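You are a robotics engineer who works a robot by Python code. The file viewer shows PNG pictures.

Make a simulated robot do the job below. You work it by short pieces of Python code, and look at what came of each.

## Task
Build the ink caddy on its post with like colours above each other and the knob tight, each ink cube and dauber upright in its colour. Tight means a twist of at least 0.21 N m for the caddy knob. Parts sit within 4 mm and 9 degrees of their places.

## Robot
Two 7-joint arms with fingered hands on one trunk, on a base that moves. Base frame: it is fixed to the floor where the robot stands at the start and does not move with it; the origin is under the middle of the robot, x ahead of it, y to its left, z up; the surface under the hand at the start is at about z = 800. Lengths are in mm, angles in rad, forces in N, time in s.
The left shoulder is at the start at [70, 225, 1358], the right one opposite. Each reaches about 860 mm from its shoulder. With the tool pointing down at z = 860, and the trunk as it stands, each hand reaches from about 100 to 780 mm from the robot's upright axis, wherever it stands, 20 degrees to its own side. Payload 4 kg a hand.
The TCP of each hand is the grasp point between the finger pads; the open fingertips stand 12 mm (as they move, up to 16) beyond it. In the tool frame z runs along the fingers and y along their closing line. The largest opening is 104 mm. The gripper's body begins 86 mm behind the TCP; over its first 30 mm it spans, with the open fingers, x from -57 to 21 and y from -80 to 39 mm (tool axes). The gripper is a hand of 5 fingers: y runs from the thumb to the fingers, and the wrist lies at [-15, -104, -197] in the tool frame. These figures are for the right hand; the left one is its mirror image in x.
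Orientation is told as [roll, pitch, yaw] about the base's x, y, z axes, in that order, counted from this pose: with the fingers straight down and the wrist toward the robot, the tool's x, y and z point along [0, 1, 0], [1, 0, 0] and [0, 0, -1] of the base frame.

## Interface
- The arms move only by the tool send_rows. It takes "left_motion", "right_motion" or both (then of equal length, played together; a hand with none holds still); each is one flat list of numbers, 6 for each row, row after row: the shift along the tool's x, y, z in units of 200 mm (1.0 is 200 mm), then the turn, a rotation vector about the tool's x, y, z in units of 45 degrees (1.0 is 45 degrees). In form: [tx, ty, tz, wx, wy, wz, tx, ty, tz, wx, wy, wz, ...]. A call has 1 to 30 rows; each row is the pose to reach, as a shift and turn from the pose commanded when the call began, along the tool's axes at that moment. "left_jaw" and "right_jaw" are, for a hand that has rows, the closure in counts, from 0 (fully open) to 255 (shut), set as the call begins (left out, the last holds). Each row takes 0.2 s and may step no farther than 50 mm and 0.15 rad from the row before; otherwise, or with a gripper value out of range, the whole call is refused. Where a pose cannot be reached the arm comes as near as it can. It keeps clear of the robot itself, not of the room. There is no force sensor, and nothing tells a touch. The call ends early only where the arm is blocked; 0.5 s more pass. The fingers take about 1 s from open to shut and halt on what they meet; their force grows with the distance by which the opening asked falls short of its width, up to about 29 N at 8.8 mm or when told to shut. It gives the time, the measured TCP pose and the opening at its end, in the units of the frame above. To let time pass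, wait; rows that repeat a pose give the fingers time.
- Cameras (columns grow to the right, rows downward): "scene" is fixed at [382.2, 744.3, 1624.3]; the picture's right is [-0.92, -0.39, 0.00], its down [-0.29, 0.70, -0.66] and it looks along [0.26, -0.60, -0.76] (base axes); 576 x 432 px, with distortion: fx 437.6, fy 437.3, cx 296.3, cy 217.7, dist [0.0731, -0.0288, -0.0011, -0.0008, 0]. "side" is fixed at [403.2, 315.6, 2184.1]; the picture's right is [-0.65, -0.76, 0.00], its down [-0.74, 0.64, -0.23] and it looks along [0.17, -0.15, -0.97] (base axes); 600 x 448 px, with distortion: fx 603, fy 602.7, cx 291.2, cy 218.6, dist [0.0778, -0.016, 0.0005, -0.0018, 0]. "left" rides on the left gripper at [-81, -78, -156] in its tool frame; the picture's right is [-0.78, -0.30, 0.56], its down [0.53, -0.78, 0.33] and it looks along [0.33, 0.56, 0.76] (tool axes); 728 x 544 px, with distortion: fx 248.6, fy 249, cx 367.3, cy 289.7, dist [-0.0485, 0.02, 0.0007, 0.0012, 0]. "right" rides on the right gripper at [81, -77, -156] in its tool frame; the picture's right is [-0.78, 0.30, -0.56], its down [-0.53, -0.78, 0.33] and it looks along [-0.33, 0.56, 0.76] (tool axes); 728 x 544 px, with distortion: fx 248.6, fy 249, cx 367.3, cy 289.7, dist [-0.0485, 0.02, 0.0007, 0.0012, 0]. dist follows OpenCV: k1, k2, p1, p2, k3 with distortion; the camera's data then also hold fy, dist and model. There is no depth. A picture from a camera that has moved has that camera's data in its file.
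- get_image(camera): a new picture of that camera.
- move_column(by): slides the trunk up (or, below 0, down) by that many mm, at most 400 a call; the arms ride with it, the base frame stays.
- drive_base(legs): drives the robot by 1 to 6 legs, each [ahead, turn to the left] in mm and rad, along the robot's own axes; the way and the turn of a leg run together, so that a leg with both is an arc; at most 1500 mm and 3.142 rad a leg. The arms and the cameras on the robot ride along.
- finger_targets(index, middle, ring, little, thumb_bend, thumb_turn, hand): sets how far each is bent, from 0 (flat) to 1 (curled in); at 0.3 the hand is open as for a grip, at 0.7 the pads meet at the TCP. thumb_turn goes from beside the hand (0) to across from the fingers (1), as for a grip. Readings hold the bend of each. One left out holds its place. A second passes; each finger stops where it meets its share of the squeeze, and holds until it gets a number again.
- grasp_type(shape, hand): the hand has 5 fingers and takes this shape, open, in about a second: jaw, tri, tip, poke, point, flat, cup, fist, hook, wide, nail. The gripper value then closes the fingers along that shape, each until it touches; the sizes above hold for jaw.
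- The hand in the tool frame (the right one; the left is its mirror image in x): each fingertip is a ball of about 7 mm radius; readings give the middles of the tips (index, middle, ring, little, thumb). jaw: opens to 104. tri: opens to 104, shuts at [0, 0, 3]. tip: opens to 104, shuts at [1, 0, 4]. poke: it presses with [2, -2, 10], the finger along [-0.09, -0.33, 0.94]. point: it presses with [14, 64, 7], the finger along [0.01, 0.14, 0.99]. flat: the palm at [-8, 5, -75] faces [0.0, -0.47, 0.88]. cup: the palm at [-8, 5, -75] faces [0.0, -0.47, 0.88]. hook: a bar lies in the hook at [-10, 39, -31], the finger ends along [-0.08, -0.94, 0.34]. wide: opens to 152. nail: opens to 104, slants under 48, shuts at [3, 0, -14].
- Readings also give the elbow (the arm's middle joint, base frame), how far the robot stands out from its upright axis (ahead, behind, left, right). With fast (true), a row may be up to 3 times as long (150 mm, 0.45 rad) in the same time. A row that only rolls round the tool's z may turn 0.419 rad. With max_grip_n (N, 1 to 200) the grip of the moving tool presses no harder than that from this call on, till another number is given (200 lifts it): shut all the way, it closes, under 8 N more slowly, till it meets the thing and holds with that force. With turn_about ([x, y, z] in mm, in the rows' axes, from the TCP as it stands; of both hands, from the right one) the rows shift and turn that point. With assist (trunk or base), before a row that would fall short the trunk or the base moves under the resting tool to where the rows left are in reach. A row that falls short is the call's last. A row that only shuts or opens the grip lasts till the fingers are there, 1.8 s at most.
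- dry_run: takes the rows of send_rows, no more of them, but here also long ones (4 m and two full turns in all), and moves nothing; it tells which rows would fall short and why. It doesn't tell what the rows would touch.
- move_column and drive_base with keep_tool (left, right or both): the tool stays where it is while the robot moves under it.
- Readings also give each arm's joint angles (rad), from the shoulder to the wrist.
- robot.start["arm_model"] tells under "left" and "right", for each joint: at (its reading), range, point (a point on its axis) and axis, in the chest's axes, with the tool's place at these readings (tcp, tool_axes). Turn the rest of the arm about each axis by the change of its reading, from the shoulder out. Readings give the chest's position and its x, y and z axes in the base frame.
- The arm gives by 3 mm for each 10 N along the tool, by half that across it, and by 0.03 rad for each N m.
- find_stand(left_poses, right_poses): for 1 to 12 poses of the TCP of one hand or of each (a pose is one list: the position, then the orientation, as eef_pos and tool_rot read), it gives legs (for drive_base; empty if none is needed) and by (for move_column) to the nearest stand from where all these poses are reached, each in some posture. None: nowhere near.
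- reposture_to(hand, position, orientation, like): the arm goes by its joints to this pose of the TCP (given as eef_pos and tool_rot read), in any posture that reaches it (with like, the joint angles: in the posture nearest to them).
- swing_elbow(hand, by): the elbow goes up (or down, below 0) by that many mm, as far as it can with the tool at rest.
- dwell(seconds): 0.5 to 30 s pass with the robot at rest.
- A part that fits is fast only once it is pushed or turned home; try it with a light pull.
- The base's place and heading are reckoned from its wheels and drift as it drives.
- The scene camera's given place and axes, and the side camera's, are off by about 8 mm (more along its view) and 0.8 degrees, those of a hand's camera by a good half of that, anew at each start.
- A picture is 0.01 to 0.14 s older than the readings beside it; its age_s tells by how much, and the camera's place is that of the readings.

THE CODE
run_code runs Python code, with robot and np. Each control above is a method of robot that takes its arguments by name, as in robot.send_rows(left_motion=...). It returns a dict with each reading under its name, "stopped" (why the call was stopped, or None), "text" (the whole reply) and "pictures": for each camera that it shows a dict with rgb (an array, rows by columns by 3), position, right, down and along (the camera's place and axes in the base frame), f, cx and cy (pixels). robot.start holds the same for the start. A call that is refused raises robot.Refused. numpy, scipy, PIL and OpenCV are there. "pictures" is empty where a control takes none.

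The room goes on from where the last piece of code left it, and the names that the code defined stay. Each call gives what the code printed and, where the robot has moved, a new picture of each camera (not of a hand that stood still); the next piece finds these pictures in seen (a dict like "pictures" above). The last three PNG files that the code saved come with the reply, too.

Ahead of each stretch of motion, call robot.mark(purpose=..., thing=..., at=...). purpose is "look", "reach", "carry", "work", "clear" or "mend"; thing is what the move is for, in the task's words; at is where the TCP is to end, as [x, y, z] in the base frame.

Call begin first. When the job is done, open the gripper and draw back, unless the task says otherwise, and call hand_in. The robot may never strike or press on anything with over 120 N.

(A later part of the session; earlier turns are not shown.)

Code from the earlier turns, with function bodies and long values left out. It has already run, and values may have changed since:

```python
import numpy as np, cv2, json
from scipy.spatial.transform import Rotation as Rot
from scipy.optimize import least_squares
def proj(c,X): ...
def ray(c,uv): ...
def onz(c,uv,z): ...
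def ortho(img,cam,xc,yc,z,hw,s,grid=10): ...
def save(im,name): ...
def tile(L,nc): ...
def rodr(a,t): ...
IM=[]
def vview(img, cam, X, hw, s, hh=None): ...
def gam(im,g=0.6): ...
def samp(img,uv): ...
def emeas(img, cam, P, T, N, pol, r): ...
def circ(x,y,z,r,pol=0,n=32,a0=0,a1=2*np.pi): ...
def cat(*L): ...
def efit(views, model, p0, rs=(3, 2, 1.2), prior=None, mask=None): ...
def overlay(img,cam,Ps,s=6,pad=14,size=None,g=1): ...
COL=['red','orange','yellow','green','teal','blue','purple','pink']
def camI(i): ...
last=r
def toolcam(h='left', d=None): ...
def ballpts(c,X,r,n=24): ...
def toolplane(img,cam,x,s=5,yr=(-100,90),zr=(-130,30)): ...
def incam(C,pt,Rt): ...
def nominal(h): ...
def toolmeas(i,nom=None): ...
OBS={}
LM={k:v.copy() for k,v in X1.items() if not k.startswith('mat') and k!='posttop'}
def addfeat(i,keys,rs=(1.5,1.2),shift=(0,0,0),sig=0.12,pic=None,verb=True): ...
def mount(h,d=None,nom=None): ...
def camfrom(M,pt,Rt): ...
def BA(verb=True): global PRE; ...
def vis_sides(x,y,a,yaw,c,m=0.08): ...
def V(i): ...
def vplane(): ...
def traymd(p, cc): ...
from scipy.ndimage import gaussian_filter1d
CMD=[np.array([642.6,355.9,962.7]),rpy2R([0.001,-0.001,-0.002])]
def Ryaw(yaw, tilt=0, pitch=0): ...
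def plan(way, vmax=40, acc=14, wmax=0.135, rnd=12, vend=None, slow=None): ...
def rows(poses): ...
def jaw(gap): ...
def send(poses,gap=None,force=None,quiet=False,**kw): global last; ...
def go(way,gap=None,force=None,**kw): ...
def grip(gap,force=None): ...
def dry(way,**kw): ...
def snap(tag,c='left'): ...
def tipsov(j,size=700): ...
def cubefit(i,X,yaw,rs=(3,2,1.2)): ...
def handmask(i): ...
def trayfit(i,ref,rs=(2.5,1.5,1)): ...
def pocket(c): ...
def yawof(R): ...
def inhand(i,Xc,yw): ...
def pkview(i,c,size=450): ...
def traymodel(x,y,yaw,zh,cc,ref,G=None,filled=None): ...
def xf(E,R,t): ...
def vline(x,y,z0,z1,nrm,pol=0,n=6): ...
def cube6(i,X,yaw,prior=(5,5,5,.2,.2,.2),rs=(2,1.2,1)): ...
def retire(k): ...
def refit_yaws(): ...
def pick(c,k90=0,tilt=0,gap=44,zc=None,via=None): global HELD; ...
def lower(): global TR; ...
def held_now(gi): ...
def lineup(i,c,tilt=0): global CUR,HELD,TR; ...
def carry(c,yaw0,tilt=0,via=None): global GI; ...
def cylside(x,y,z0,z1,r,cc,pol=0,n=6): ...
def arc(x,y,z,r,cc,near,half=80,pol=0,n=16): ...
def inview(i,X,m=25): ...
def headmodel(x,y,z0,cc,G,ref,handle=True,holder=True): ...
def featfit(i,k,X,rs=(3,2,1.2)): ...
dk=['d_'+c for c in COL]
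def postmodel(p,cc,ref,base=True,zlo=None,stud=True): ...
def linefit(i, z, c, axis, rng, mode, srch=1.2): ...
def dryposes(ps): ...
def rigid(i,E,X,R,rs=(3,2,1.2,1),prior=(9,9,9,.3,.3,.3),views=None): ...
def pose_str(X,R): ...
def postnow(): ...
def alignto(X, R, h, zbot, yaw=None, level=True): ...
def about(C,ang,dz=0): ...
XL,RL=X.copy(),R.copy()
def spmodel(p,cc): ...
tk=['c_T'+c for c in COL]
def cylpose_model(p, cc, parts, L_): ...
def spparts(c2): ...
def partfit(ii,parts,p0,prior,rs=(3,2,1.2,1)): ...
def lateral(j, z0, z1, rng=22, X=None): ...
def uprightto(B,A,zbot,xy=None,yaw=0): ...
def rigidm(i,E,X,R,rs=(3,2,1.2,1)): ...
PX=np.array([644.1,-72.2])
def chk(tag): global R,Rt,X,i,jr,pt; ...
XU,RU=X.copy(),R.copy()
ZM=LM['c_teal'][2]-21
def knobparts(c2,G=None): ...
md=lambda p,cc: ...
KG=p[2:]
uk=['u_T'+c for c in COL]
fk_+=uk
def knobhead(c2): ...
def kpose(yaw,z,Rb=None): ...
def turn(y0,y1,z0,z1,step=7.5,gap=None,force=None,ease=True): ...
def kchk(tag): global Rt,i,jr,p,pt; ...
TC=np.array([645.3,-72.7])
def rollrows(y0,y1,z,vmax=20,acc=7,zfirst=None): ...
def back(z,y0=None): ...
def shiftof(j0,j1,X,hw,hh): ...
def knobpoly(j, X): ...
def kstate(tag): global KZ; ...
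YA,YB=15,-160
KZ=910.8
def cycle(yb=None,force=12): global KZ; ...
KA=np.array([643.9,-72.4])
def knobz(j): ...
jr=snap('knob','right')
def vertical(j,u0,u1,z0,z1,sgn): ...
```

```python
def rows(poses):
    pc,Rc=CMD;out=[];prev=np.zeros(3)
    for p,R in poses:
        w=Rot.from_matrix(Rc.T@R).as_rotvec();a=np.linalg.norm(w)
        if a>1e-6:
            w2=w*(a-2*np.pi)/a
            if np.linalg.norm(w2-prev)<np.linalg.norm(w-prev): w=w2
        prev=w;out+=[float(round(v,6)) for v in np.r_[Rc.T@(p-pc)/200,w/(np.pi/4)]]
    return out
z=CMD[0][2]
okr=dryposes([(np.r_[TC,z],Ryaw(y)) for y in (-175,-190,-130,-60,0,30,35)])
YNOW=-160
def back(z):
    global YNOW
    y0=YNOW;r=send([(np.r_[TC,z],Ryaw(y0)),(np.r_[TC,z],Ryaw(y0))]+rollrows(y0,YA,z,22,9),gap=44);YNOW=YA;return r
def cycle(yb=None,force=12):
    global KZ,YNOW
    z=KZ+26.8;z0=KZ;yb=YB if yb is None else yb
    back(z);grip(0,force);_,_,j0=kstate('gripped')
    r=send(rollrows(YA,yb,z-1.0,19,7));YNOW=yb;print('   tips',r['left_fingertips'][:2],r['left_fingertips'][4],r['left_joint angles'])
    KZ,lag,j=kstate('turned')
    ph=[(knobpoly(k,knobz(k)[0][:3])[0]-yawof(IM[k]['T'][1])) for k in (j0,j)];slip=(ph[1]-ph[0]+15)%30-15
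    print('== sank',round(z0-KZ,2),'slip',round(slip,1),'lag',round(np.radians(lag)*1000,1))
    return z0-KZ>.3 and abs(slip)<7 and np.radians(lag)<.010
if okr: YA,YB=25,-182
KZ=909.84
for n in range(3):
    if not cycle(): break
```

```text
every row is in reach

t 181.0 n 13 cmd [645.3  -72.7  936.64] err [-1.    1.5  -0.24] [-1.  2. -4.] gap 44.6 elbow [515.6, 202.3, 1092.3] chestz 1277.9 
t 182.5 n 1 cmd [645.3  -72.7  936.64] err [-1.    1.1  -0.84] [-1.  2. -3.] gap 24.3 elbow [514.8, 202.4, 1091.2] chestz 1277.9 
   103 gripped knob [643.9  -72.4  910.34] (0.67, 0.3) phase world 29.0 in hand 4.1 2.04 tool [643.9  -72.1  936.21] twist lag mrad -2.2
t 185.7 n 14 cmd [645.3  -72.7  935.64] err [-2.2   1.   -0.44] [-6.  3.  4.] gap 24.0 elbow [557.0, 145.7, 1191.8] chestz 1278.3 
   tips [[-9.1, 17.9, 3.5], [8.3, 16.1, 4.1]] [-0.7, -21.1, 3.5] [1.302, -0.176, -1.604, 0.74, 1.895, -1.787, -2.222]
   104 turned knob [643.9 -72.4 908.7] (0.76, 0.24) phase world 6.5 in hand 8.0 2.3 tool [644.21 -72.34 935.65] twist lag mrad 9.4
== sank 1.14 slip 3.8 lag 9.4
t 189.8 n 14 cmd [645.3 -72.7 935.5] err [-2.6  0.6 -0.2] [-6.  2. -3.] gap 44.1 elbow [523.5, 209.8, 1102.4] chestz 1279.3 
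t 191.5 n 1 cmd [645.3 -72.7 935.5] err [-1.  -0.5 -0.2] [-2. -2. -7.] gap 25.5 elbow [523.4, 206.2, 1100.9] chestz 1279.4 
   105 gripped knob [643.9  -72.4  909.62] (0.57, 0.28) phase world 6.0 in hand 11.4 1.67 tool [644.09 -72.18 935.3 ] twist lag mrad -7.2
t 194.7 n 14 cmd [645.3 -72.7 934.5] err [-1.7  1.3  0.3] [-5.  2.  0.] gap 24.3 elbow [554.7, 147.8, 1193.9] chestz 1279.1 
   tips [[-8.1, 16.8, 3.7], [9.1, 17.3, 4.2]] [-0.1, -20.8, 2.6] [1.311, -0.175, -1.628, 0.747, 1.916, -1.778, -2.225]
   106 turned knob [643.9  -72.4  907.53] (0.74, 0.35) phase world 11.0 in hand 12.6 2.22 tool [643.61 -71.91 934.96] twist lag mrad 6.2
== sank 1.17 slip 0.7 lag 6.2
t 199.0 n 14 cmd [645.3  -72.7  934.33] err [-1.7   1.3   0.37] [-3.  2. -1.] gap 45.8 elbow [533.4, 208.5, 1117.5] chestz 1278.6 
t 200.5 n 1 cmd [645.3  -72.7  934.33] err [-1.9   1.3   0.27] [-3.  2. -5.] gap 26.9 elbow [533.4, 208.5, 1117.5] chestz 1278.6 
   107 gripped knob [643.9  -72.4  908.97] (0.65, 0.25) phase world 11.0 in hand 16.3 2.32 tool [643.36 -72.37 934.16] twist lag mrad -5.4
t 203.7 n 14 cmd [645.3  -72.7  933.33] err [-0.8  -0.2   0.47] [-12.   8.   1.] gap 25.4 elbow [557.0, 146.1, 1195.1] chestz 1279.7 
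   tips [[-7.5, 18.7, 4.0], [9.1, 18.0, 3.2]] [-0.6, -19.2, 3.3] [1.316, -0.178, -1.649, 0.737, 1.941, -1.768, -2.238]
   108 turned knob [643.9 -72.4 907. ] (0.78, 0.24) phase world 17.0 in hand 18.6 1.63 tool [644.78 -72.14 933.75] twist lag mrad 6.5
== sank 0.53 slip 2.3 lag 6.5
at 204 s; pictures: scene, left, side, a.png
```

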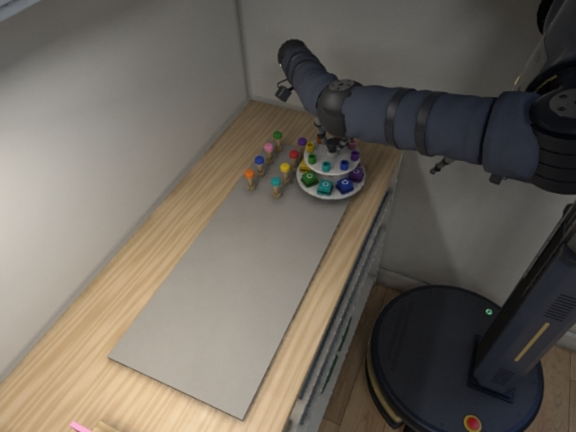

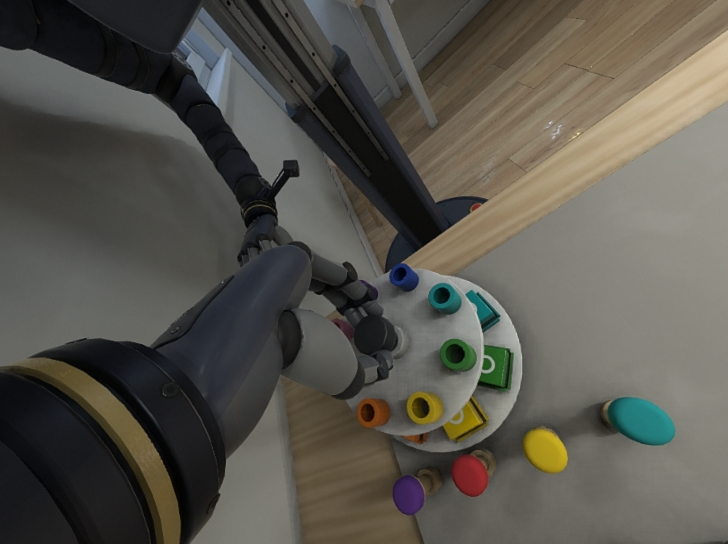

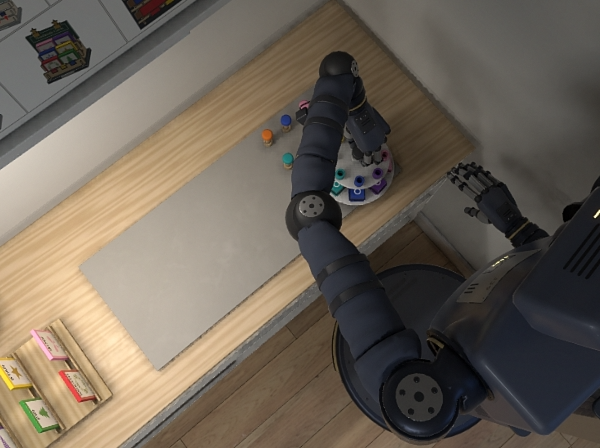

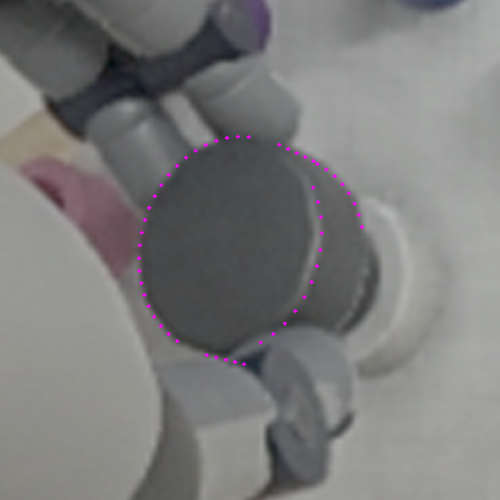

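```python
KZ=907.3
ok=cycle()
if ok and KZ>906.0:
    KZ+=.3;ok=cycle()
```

```text
t 208.0 n 14 cmd [645.3 -72.7 934.1] err [-1.4 -0.2  0.1] [-5.  2. -2.] gap 44.6 elbow [535.5, 210.0, 1121.8] chestz 1277.9 
t 209.3 n 1 cmd [645.3 -72.7 934.1] err [-1.8  0.  -0.4] [-5.  2. -6.] gap 26.6 elbow [535.5, 210.0, 1121.8] chestz 1277.8 
   109 gripped knob [643.9  -72.4  908.31] (0.61, 0.31) phase world 17.5 in hand 22.9 2.18 tool [643.6  -72.87 934.05] twist lag mrad -6.4
t 212.6 n 14 cmd [645.3 -72.7 933.1] err [-0.7  0.4  0.8] [-6.  7. -1.] gap 23.3 elbow [555.4, 143.7, 1199.8] chestz 1277.7 
   tips [[-8.8, 19.4, 4.4], [8.6, 18.8, 3.6]] [-1.0, -19.8, 3.1] [1.332, -0.182, -1.677, 0.731, 1.97, -1.763, -2.243]
   110 turned knob [643.9  -72.4  906.61] (0.8, 0.25) phase world 24.5 in hand 26.3 1.43 tool [645.58 -72.14 934.11] twist lag mrad 3.7
== sank 0.69 slip 3.4 lag 3.7
t 216.8 n 14 cmd [645.3  -72.7  933.71] err [-1.4   1.2   0.59] [-4.  1.  1.] gap 44.0 elbow [552.2, 209.5, 1152.6] chestz 1278.7 
t 218.1 n 1 cmd [645.3  -72.7  933.71] err [-1.3   1.2   0.69] [-1.  2. -0.] gap 22.9 elbow [552.5, 206.6, 1152.5] chestz 1278.7 
   111 gripped knob [643.9  -72.4  907.51] (0.5, 0.34) phase world 22.5 in hand 27.6 3.32 tool [644.39 -71.65 934.81] twist lag mrad -1.2
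t 221.6 n 14 cmd [645.3  -72.7  932.71] err [-2.2  -0.5   1.99] [-7.  5.  5.] gap 22.6 elbow [558.0, 143.5, 1200.0] chestz 1276.6 
   tips [[-7.7, 18.5, 4.4], [9.0, 17.5, 3.2]] [-5.8, -20.1, 3.8] [1.34, -0.18, -1.7, 0.74, 1.997, -1.747, -2.234]
   112 turned knob [643.9  -72.4  906.04] (0.37, 0.55) phase world 0.5 in hand 1.8 1.88 tool [644.48 -73.55 933.55] twist lag mrad 11.9
== sank 0.87 slip 4.2 lag 11.9
at 222 s; pictures: scene, side, a.png
```

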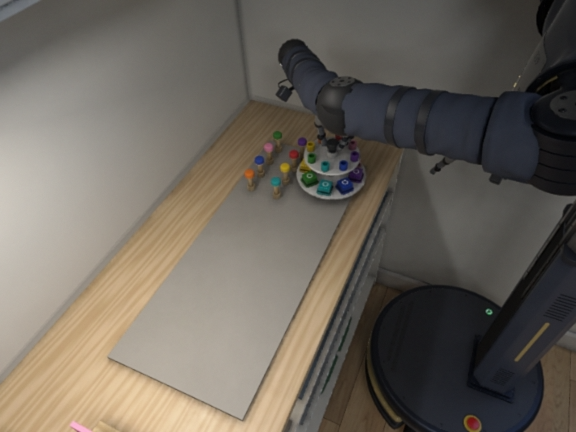

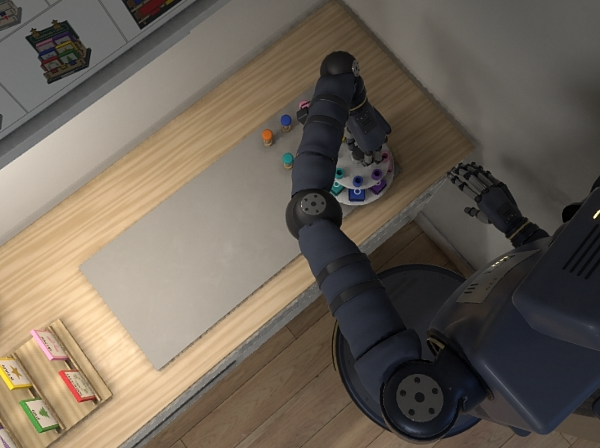

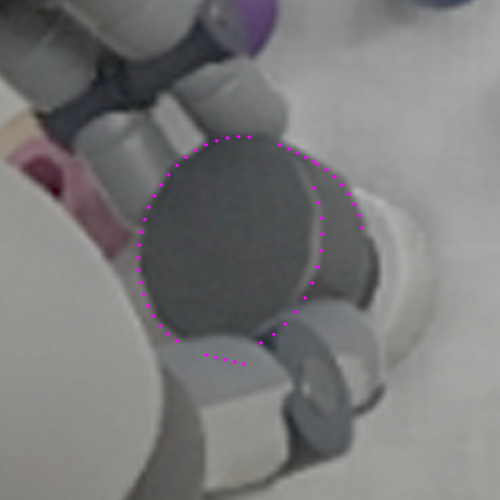

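```python
addfeat(112,fk_,rs=(2.5,1.5,1.2),sig=.15)
for k in [k for k in OBS if k[0]==112 and k[1].startswith(('u_T','c_T'))]: OBS.pop(k)
BA(False)
ESall=cat(*[circ(58.05*np.cos(k*np.pi/4),58.05*np.sin(k*np.pi/4),6,6.6,1) for k in (1,2,3,4,5)])
for j in (110,112):
    X,R,qq,Ps=rigidm(j,ESall,XU,RU,(5,3,2,1.2,1));print(j,pose_str(X,R),qq)
r=grip(44);print(r['left_fingertips'])
j=snap('knob let go');addfeat(j,dk,rs=(2,1.5,1.2),sig=.15);BA(False)
X,R,qq,Ps=rigidm(j,ESall,X,R,(5,3,2,1.2,1));print(j,pose_str(X,R),qq)
def relrot(j0,j1):
    # turn of the camera between two pictures from far features, in mrad about the vertical
    a,b=[cv2.cvtColor(IM[k]['pic']['rgb'],cv2.COLOR_RGB2GRAY) for k in (j0,j1)]
    m=np.full(a.shape,255,np.uint8);m[230:,:430]=0;m[230:470,300:560]=0
    p0=cv2.goodFeaturesToTrack(a,400,.005,6,mask=m);p1,st,er=cv2.calcOpticalFlowPyrLK(a,b,p0,None,winSize=(15,15));p0,p1=p0[st==1],p1[st==1]
    C=camI(j0);o,v=ray(C,p0);tz=np.where(v[:,2]<-.05,(ZM-o[2])/np.minimum(v[:,2],-.05),1500.);Xp=o+v*tz[:,None]
    tz=np.where(Xp[:,0]>500,tz,np.minimum(1300,tz*5));Xp=o+v*tz[:,None]
    f=lambda d:(proj((C[0]@Rot.from_rotvec(d[3:]).as_matrix().T,C[1]+d[:3],C[2],C[3]),Xp)-p1).ravel()
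    s=least_squares(f,np.zeros(6),loss='cauchy',f_scale=.15,x_scale=[1,1,1,.003,.003,.003]);return (s.x*[1,1,1,1e3,1e3,1e3]).round(2),len(p0),np.median(np.abs(s.fun)).round(2)
print(relrot(112,j),[round(np.radians((yawof(IM[k]['T'][1])-yawof(CMD[1])+180)%360-180)*1000,1) for k in (112,j)],knobz(j)[:2],knobpoly(j,knobz(j)[0][:3]))
print(IM[112]['r']['left_joint angles'],r['left_joint angles'])
```

```text
112 d_yellow(0.1,-0.0) d_teal(0.1,-0.0) d_purple(-0.3,0.1) u_Torange(-2.4,-1.8)
110 at [644.23 -71.79 906.47] tilt(x,y)deg [0.26 0.  ] yaw -84.96 (1.0, 0.11)
112 at [643.73 -71.59 905.97] tilt(x,y)deg [0.17 0.02] yaw -88.00 (1.0, 0.09)
t 223.1 n 1 cmd [645.3  -72.7  932.71] err [-1.4   2.   -1.11] [ 3. -0. -4.] gap 43.5 elbow [555.9, 141.6, 1203.0] chestz 1276.6 
[[-8.2, 29.3, 3.9], [8.8, 29.1, 3.6], [24.3, -7.0, -58.5], [37.2, -7.5, -63.0], [-0.4, -31.1, 2.9]]
113 d_teal(-0.1,0.8) d_purple(0.7,0.9)
113 at [643.85 -72.01 905.98] tilt(x,y)deg [-0.1  0. ] yaw -87.25 (0.97, 0.12)
(array([  0.96,  -1.14,   0.98,   9.44,  -3.7 , -21.22]), 398, np.float64(0.23)) [np.float64(12.1), np.float64(-6.8)] (array([643.9 , -72.4 , 906.56,   0.  ,   0.  ]), (0.78, 0.27)) (np.float64(2.5), 3.61)
[1.34, -0.18, -1.7, 0.74, 1.997, -1.747, -2.234] [1.34, -0.183, -1.703, 0.74, 1.988, -1.752, -2.238]
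at 223 s; pictures: scene, left, side
```

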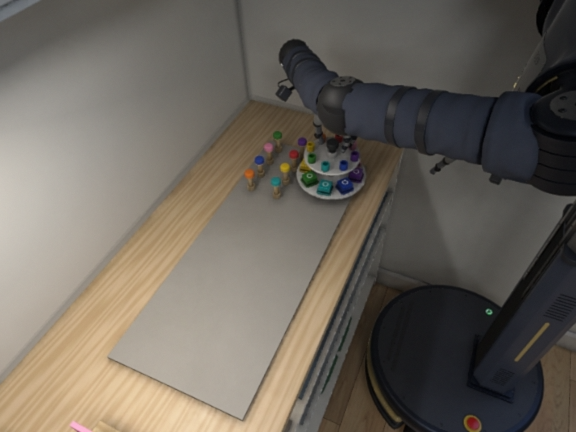

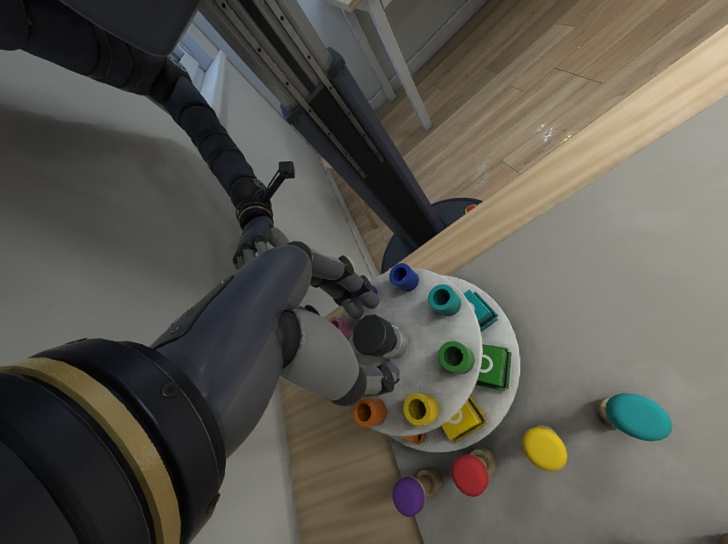

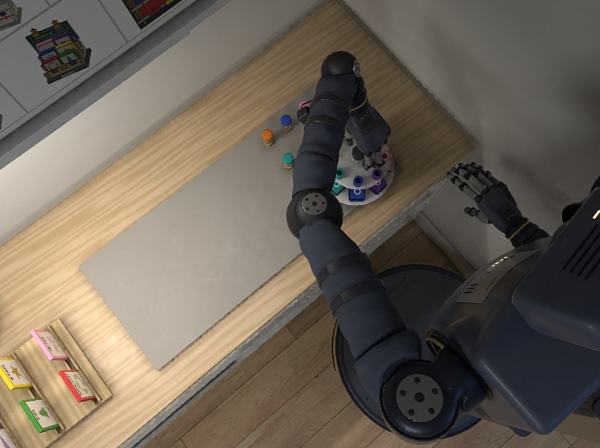

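```python
for k in uk: retire(k)
YA=-20;z=933.2
back(z)
j0=snap('before tighten');addfeat(j0,fk_,rs=(2,1.5,1.2),sig=.15,verb=False);BA(False)
r=grip(0,24);print(r['left_fingertips'])
KZ=906.6
_,l0,j1=kstate('gripped hard')
r=send(rollrows(-20,-45,z,7,4));print(r['left_fingertips'],r['left_finger_gap']);YNOW=-45
_,l1,j2=kstate('tighten 25')
print(knobpoly(j0,knobz(j0)[0][:3]),relrot(j0,j1))
save(np.hstack([gam(ortho(*V(k),KA[0],KA[1],932.7,30,7.5,10),.5) for k in (j0,j1,j2)]),'b.png')
```

```text
t 226.2 n 12 cmd [645.3 -72.7 933.2] err [-2.5  0.6  1.2] [-6. -1. -1.] gap 43.5 elbow [539.6, 287.5, 1142.2] chestz 1278.8 
t 227.9 n 1 cmd [645.3 -72.7 933.2] err [-1.   1.3  0. ] [-2. -0. -4.] gap 22.2 elbow [539.6, 287.5, 1142.2] chestz 1278.8 
[[-8.4, 17.5, 3.8], [9.4, 17.9, 3.4], [25.6, -7.4, -61.2], [35.9, -7.7, -66.8], [0.3, -19.5, 3.2]]
   115 gripped hard knob [643.9  -72.4  906.91] (0.59, 0.21) phase world 1.5 in hand 21.7 1.48 tool [643.82 -71.43 933.02] twist lag mrad -3.2
t 229.5 n 6 cmd [645.3 -72.7 933.2] err [1.3 2.  0.6] [-3. -0.  7.] gap 20.5 elbow [537.6, 322.4, 1165.4] chestz 1278.3 
[[-7.1, 19.9, 4.5], [9.3, 15.1, 3.7], [24.5, -3.4, -65.5], [36.4, -5.8, -70.9], [-7.9, -18.8, 3.4]] 20.5
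   116 tighten 25 knob [643.9  -72.4  907.78] (0.67, 0.24) phase world 2.0 in hand 16.5 2.0 tool [646.18 -69.61 933.98] twist lag mrad 8.7
(np.float64(2.0), 2.38) (array([-0.23, -0.33, -1.47,  4.57, -0.6 ,  0.65]), 396, np.float64(1.43))
at 230 s; pictures: scene, left, side, a.png, b.png
```

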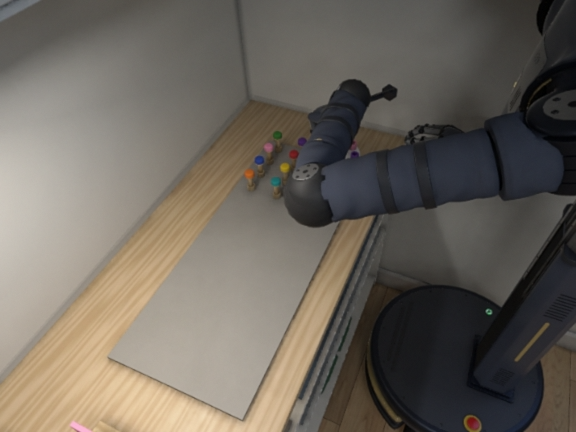

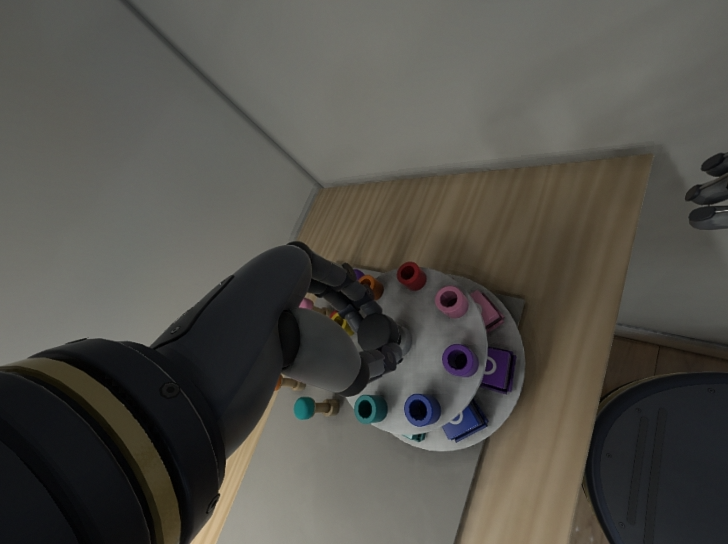

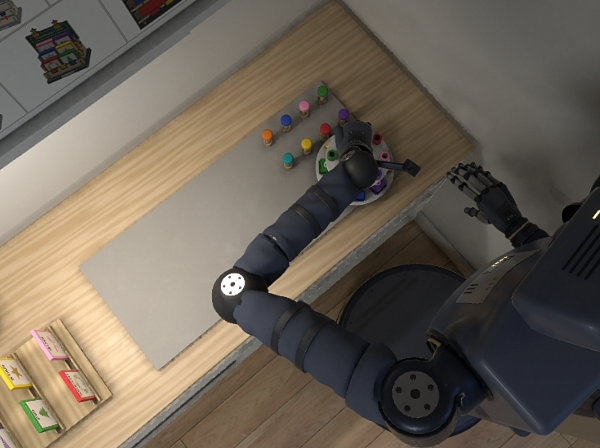

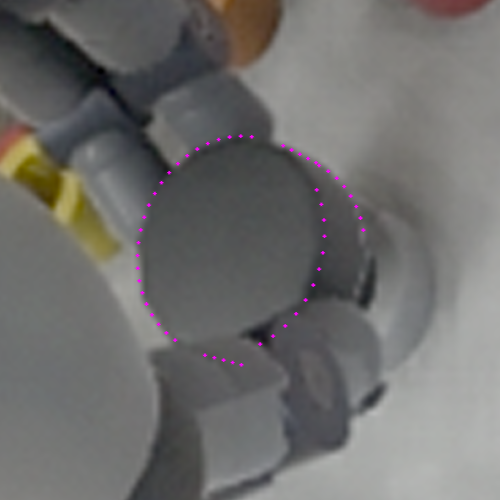

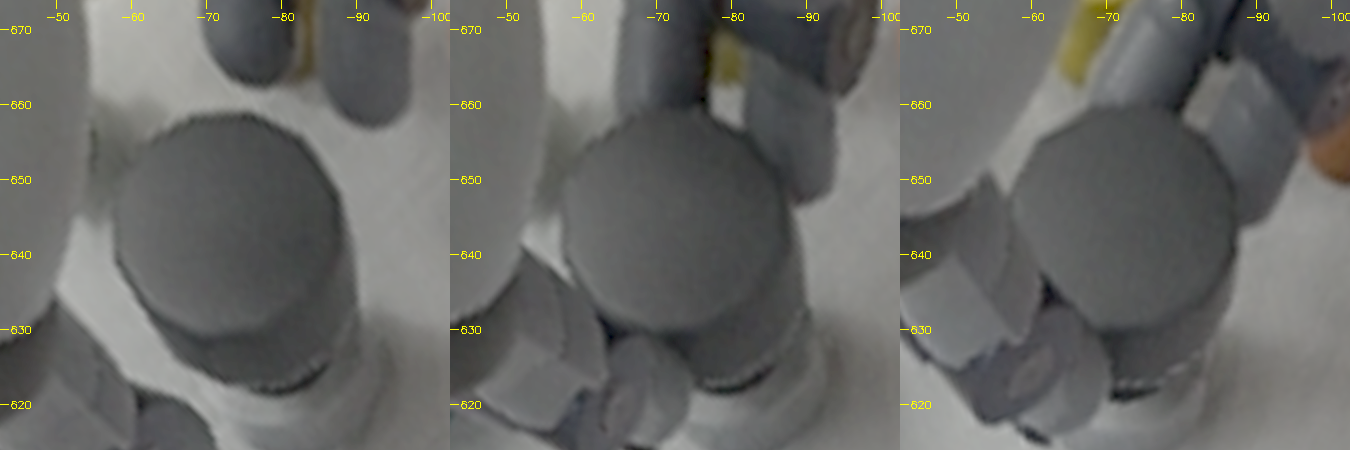

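```python
r=send(rollrows(-45,-65,z,6,4));print(r['left_fingertips'],r['left_finger_gap']);YNOW=-65
_,l2,j3=kstate('tighten 45')
robot.mark(purpose='clear',thing='caddy knob',at=[645.3,-72.7,965])
r=grip(44);print(r['left_fingertips'])
_,l3,j4=kstate('let go')
print(relrot(j3,j4))
ESall=cat(*[circ(58.05*np.cos(k*np.pi/4),58.05*np.sin(k*np.pi/4),6,6.6,1) for k in (0,4,5,6,7)])
X,R,qq,Ps=rigidm(j4,ESall,XU,rodr([0,0,1.],np.radians(-87.3)),(5,3,2,1.2,1));print(j4,pose_str(X,R),qq)
save(np.hstack([gam(ortho(*V(k),KA[0],KA[1],932.7,30,7.5,10),.5) for k in (j2,j3,j4)]),'b.png')
```

```text
t 230.8 n 5 cmd [645.3 -72.7 933.2] err [ 0.1 -0.9  0. ] [-1.  3. 12.] gap 20.5 elbow [547.9, 323.7, 1190.9] chestz 1278.3 
[[-8.4, 20.2, 4.5], [9.3, 15.1, 3.7], [24.5, -3.4, -65.5], [36.4, -5.8, -70.9], [-6.3, -19.0, 3.3]] 20.5
   117 tighten 45 knob [643.9  -72.4  906.37] (0.28, 0.42) phase world 24.0 in hand 28.2 1.3 tool [645.44 -71.8  933.71] twist lag mrad 14.6
t 232.3 n 1 cmd [645.3 -72.7 933.2] err [-1.5  1.1 -0.1] [-2.  1. -3.] gap 44.6 elbow [546.6, 325.5, 1192.4] chestz 1278.3 
[[-7.7, 28.6, 3.8], [9.0, 29.3, 3.9], [25.4, -6.1, -56.5], [36.6, -8.3, -62.6], [-0.3, -30.2, 3.5]]
   118 let go knob [643.9  -72.4  907.11] (0.31, 0.41) phase world 10.0 in hand 15.1 1.22 tool [644.32 -71.95 933.56] twist lag mrad -2.5
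(array([  0.94,   3.6 ,   3.31,   9.39,  -1.57, -32.08]), 208, np.float64(0.46))
118 at [644.98 -73.12 906.41] tilt(x,y)deg [-3.46 -1.84] yaw -88.23 (0.23, 0.3)
at 232 s; pictures: scene, left, side, a.png, b.png
```

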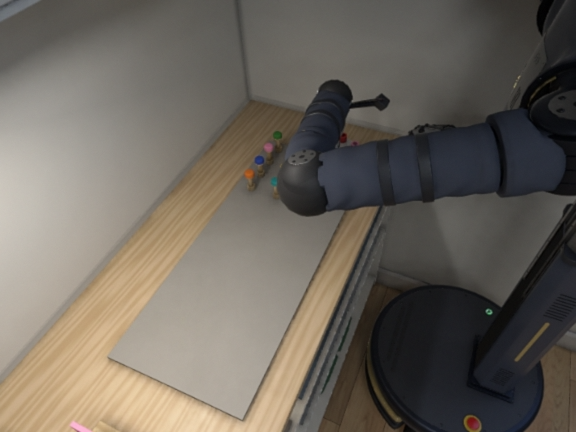

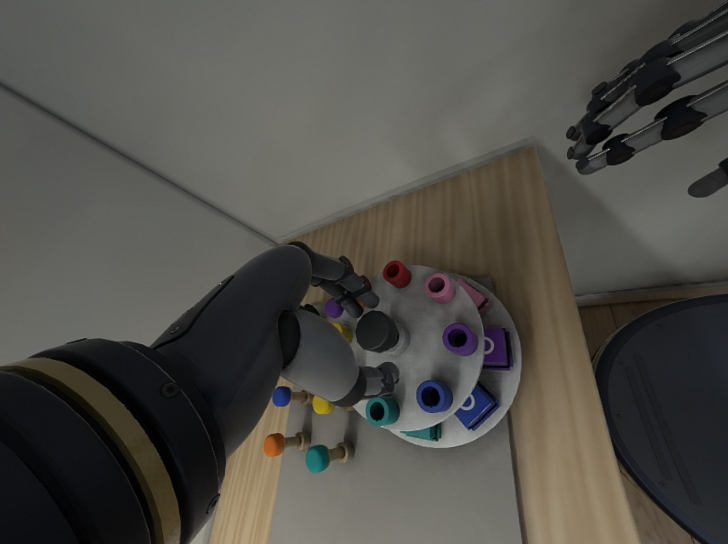

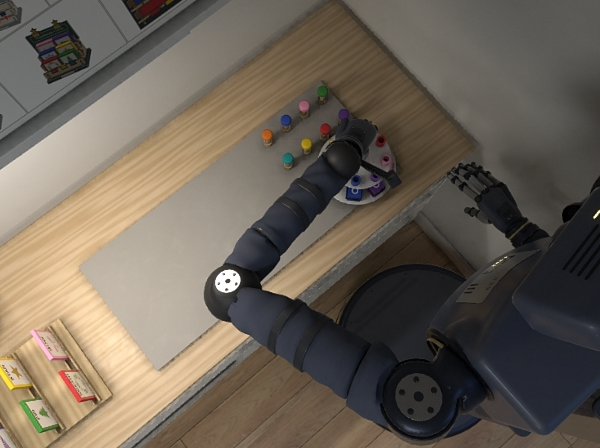

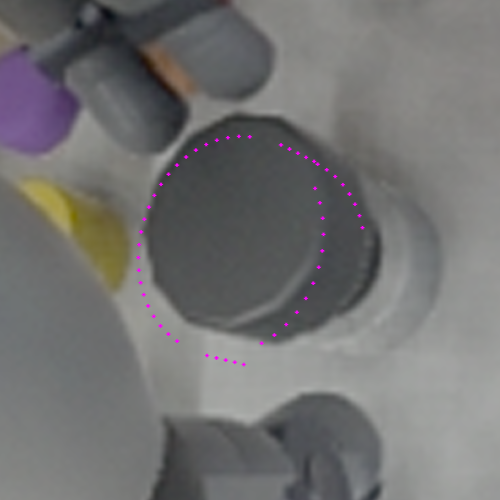

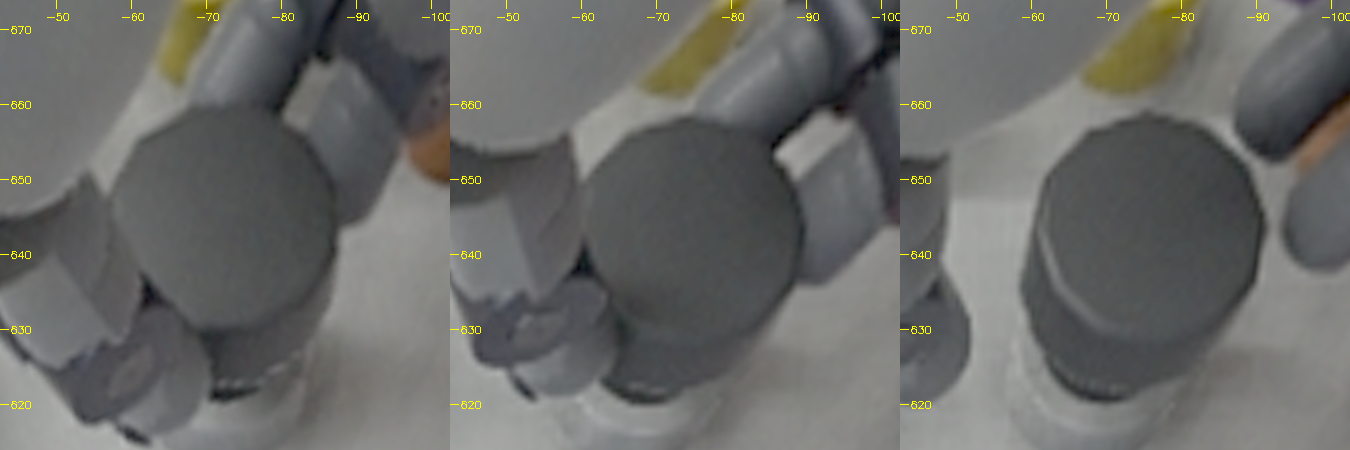

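```python
for k in tk: retire(k)
for k in [k for k in OBS if k[0]>=112 and k[1].startswith(('u_T','c_T'))]: OBS.pop(k)
for j in (114,115,116,117,118): addfeat(j,dk,rs=(2,1.5,1.2),sig=.15)
BA()
def seeable(j,X,hm):
    u=np.round(proj(camI(j),X)[0]).astype(int);return 0<=u[0]<728 and 0<=u[1]<544
def upperfit(j,X0,y0,ks,search=True):
    E=cat(*[circ(58.05*np.cos(k*np.pi/4),58.05*np.sin(k*np.pi/4),6,6.6,1) for k in ks]);best=None
    for dy in ((0,-4,-8,-12,-16) if search else (0,)):
        for dd in (((0,0),(0,-3)) if search else ((0,0),)):
            o=rigid(j,E,X0+np.r_[dd,0],rodr([0,0,1.],np.radians(y0+dy)),(4,3,2,1.2,1),(9,9,.5,.01,.01,.3))
            if best is None or o[2][0]>best[2][0]: best=o
    return best
RL_={c:RL.T@(LM['c_T'+c]-XL) for c in COL}
def lowerfit(j,cs,y0=6.65,X0=None):
    E=cat(*[circ(*RL_[c],7.6,-1) for c in cs],*[circ(*RL_[c],5.08,1) for c in cs]);best=None
    v=camI(j)[1][:2]-PX;a=np.degrees(np.arctan2(v[1],v[0]))
    for dy in (0,-3,-6,-9,-12):
        for dd in ((0,0),(0,-3)):
            E2=cat(E,circ(0,0,-16,91.3,-1,40,np.radians(a-y0-dy-60),np.radians(a-y0-dy+60)))
            o=rigid(j,E2,(XL if X0 is None else X0)+np.r_[dd,0],rodr([0,0,1.],np.radians(y0+dy)),(3,2,1.2,1),(9,9,.1,.002,.002,.3))
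            if best is None or o[2][0]>best[2][0]: best=o
    return best
L=[]
for j,ks,cs in ((114,(0,1,5,6,7),('purple','pink')),(116,(0,4,5,6,7),('purple','blue')),(117,(0,4,5,6,7),('purple','blue')),(118,(0,4,5,6,7),('purple','blue'))):
    o=upperfit(j,XU,-87.3,ks);l=lowerfit(j,cs)
    p,qq,Ps=partfit([j],knobhead,np.r_[o[0][:2],906.5,0,0],[9,9,.3,.002,.002],(3,2,1.2,1))
    print(j,'upper',pose_str(*o[:2]),o[2],'| lower',pose_str(*l[:2]),l[2],'| knob',p[:3],qq,knobpoly(j,p[:3]),'lag',round(np.radians((yawof(IM[j]['T'][1])-yawof(IM[j]['cmd'][1])+180)%360-180)*1000,1),IM[j]['T'][0])
    L.append(overlay(*V(j),np.vstack([o[3],l[3],Ps[0]]),size=660,pad=5,g=.6))
save(tile(L,2),'a.png')
```

```text
114 d_green(0.1,0.1) d_purple(-0.0,-0.0)
115 d_green(0.1,0.0) d_purple(0.0,0.0)
116 d_teal(0.1,-0.0)
117 d_orange(-0.0,-0.7) d_teal(0.1,0.1) d_blue(0.1,-0.9)
118 d_orange(-0.2,0.0) d_blue(0.2,-0.0)
chi2 588 dof 1030 pre [-0.59 -0.63 -1.52] left mount [ -78.93  -78.72 -155.86] [-1.11  3.2  -0.05 -5.43 -3.68 -4.64] sd [0.37 0.25 0.52 0.37 0.41 0.37]
pose devs {113: [-0.4, -0.5, 0.2, 0.2, 0.0, -3.2], 114: [-0.2, -0.4, -0.3, -0.0, 0.4, -0.4], 115: [-0.2, -0.7, -0.2, -0.2, 0.2, -0.4], 116: [-0.5, 0.5, -0.2, 0.1, 0.2, 0.4], 117: [-0.3, 1.5, -0.7, 0.1, 0.1, 2.6], 118: [0.2, -0.3, 0.1, 0.1, -0.2, -0.5]}
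114 upper at [643.71 -72.45 905.82] tilt(x,y)deg [-0.19  0.07] yaw -86.87 (0.99, 0.14) | lower at [643.58 -72.85 842.39] tilt(x,y)deg [1.85 1.58] yaw 6.26 (0.64, 0.1) | knob [643.12 -72.59 906.53] (0.72, 0.15) (np.float64(2.5), 2.09) lag -2.4 [643.78 -72.35 933.86]
116 upper at [644.04 -72.17 906.66] tilt(x,y)deg [-0.05  0.08] yaw -87.92 (0.99, 0.11) | lower at [643.52 -72.24 844.82] tilt(x,y)deg [1.68 0.56] yaw 5.75 (0.67, 0.11) | knob [643.83 -72.4  906.96] (0.76, 0.25) (np.float64(1.0), 1.62) lag 8.7 [646.21 -69.61 934.  ]
117 upper at [642.74 -74.05 906.19] tilt(x,y)deg [0.02 0.18] yaw -96.72 (1.0, 0.1) | lower at [642.58 -74.36 838.58] tilt(x,y)deg [ 3.27 -0.17] yaw -2.32 (0.69, 0.1) | knob [643.46 -74.42 906.17] (0.72, 0.18) (np.float64(16.0), 1.58) lag 15.3 [645.41 -71.55 933.73]
118 upper at [642.94 -75.63 906.29] tilt(x,y)deg [0.   0.09] yaw -95.76 (0.99, 0.12) | lower at [642.95 -75.74 838.84] tilt(x,y)deg [ 2.83 -0.86] yaw -1.70 (0.66, 0.12) | knob [643.22 -76.03 906.22] (0.91, 0.11) (np.float64(17.0), 5.12) lag -2.6 [644.33 -71.98 933.52]
at 232 s; pictures: a.png
```

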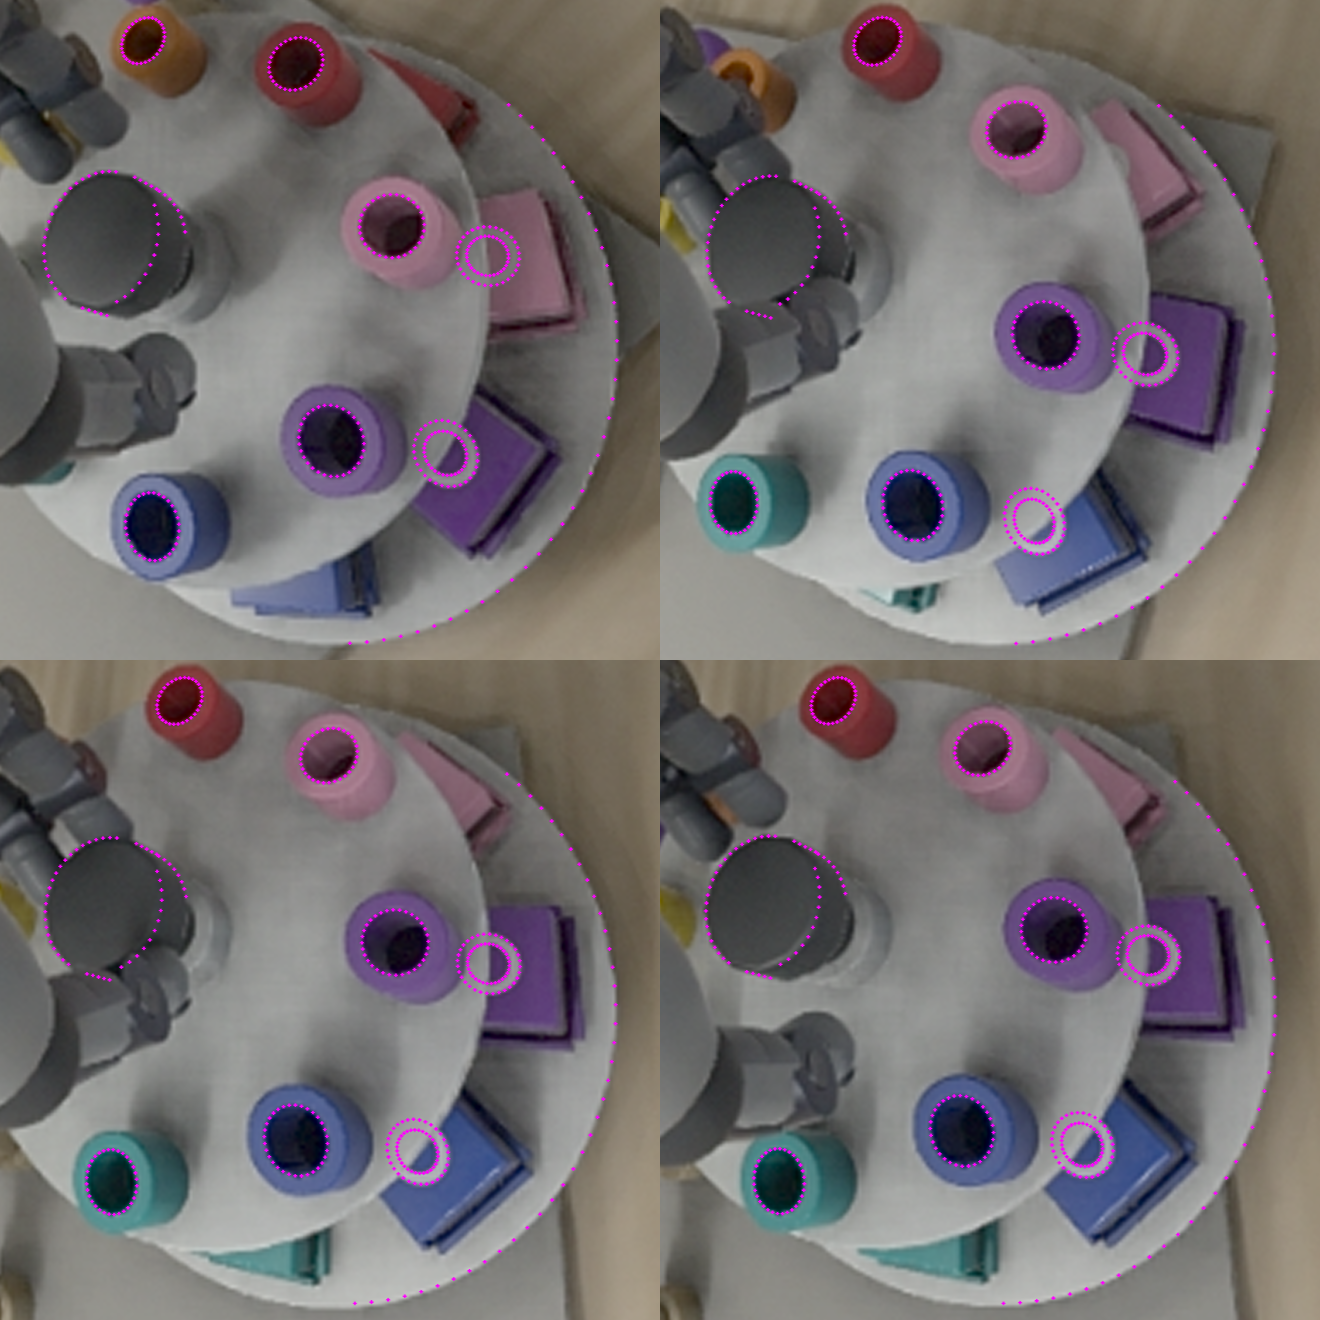

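```python
import inspect
print(len(IM),[ (i,IM[i]['cam'],IM[i].get('tag')) for i in range(len(IM)-8,len(IM))])
print(list(IM[118].keys()))
save(IM[118]['pic']['rgb'],'a.png')
for c in ['scene','side']:
    r=robot.get_image(camera=c);save(cv2.resize(r['pictures'][c]['rgb'],None,fx=2,fy=2,interpolation=cv2.INTER_CUBIC),c+'.png')
print({k:v for k,v in r.items() if k not in('pictures','text')})
```

```text
119 [(111, 'left', 'gripped'), (112, 'left', 'turned'), (113, 'left', 'knob let go'), (114, 'left', 'before tighten'), (115, 'left', 'gripped hard'), (116, 'left', 'tighten 25'), (117, 'left', 'tighten 45'), (118, 'left', 'let go')]
['cam', 'pic', 'r', 'tag', 'cmd', 'T', 'C']
{'stopped': None, 'taken': ''}
at 232 s; pictures: a.png, scene.png, side.png
```

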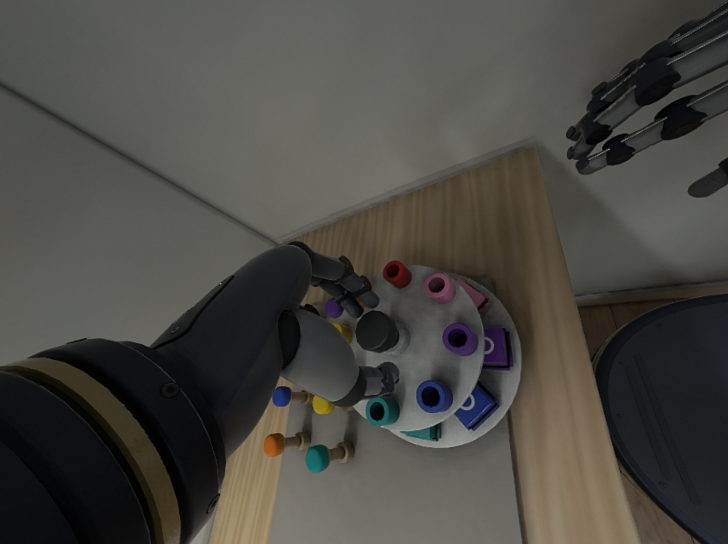

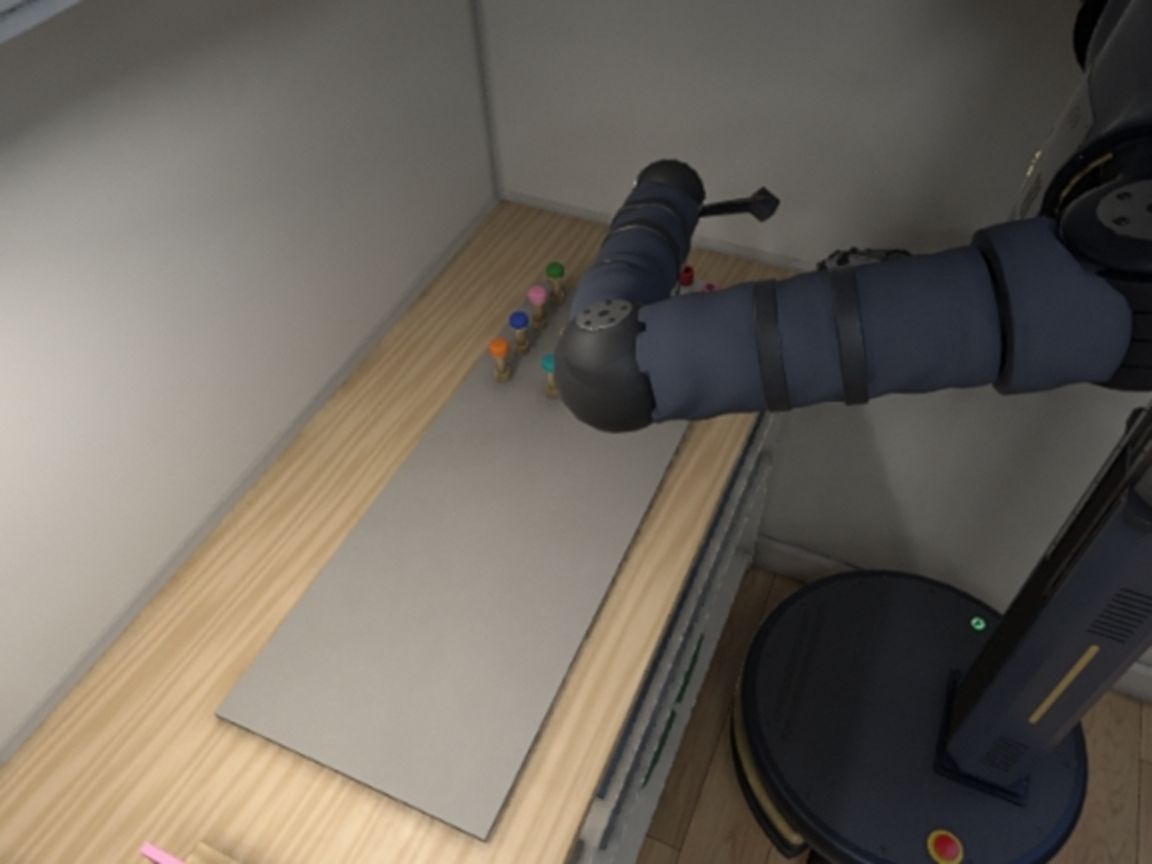

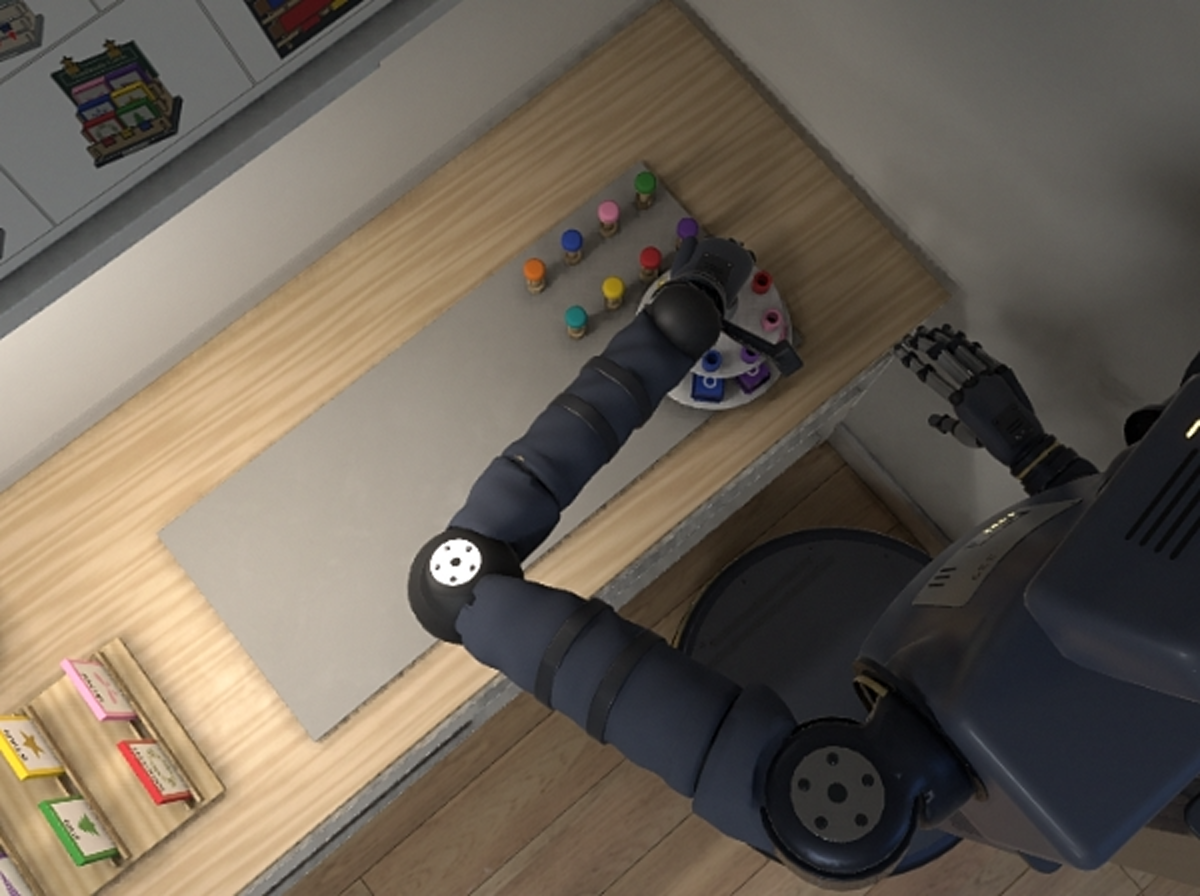

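```python
PX=np.array([643.0,-75.7])
j=snap('side now','right');print(j,camI(j)[1])
save(gam(vview(IM[j]['pic']['rgb'],camI(j),[*PX,905],110,4.5,95),.6),'a.png')
im=IM[118]['pic']['rgb'];save(gam(cv2.resize(im[240:450,320:530],None,fx=5,fy=5,interpolation=cv2.INTER_CUBIC),.55),'b.png')
print([(i,m['cam'],m['tag'],round(yawof(m['cmd'][1])) if 'cmd' in m else None) for i,m in enumerate(IM) if m['cam']=='right'])
print({k:v for k,v in last.items() if 'left' in k and k not in('pictures','text')})
```

```text
119 [ 268.43 -124.3   904.24]
[(3, 'right', 'start', None), (4, 'right', 'tucked', None), (8, 'right', 'driven', None), (10, 'right', 'lowered', None), (44, 'right', 'tray over post', 4), (46, 'right', 'tray on stud', 4), (48, 'right', 'tray on square', 6), (51, 'right', 'tray down', 6), (57, 'right', 'spacer over post', 0), (59, 'right', 'spacer on stud', 0), (61, 'right', 'spacer on square', 0), (63, 'right', 'spacer released', 0), (68, 'right', 'tray S over post', -18), (70, 'right', 'tray S on stud', -17), (72, 'right', 'tray S on square', -17), (74, 'right', 'tray S nudged', -17), (76, 'right', 'tray S released', -17), (81, 'right', 'knob over stud', 25), (83, 'right', 'knob on stud', 25), (85, 'right', 'knob on stud 2', 25), (89, 'right', 'knob turned 90', -65), (91, 'right', 'knob turned 180', -155), (93, 'right', 'knob pushed', -155), (95, 'right', 'knob free', 15), (97, 'right', 'knob stroke 2', -155), (102, 'right', 'knob', -160), (119, 'right', 'side now', -65)]
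{'left_eef_pos': [643.8, -71.6, 933.1], 'left_tool_rot': [-0.002, -0.001, -1.137], 'left_finger_gap': 44.6, 'left_shape': 'tri', 'left_bend': [0.53, 0.53, 0.96, 0.97, 0.52, 1.0], 'left_fingertips': [[-7.7, 28.6, 3.8], [9.0, 29.3, 3.9], [25.4, -6.1, -56.5], [36.6, -8.3, -62.6], [-0.3, -30.2, 3.5]], 'left_joint angles': [1.306, 0.379, -1.709, 1.747, 1.047, -0.773, 0.396], 'left_elbow': [546.6, 325.5, 1192.4], "left joints allow a turn about the tool's z of": [2.967, -2.793], 'trunk travel left (down, up)': [-773.0, 167.0]}
at 232 s; pictures: a.png, b.png
```

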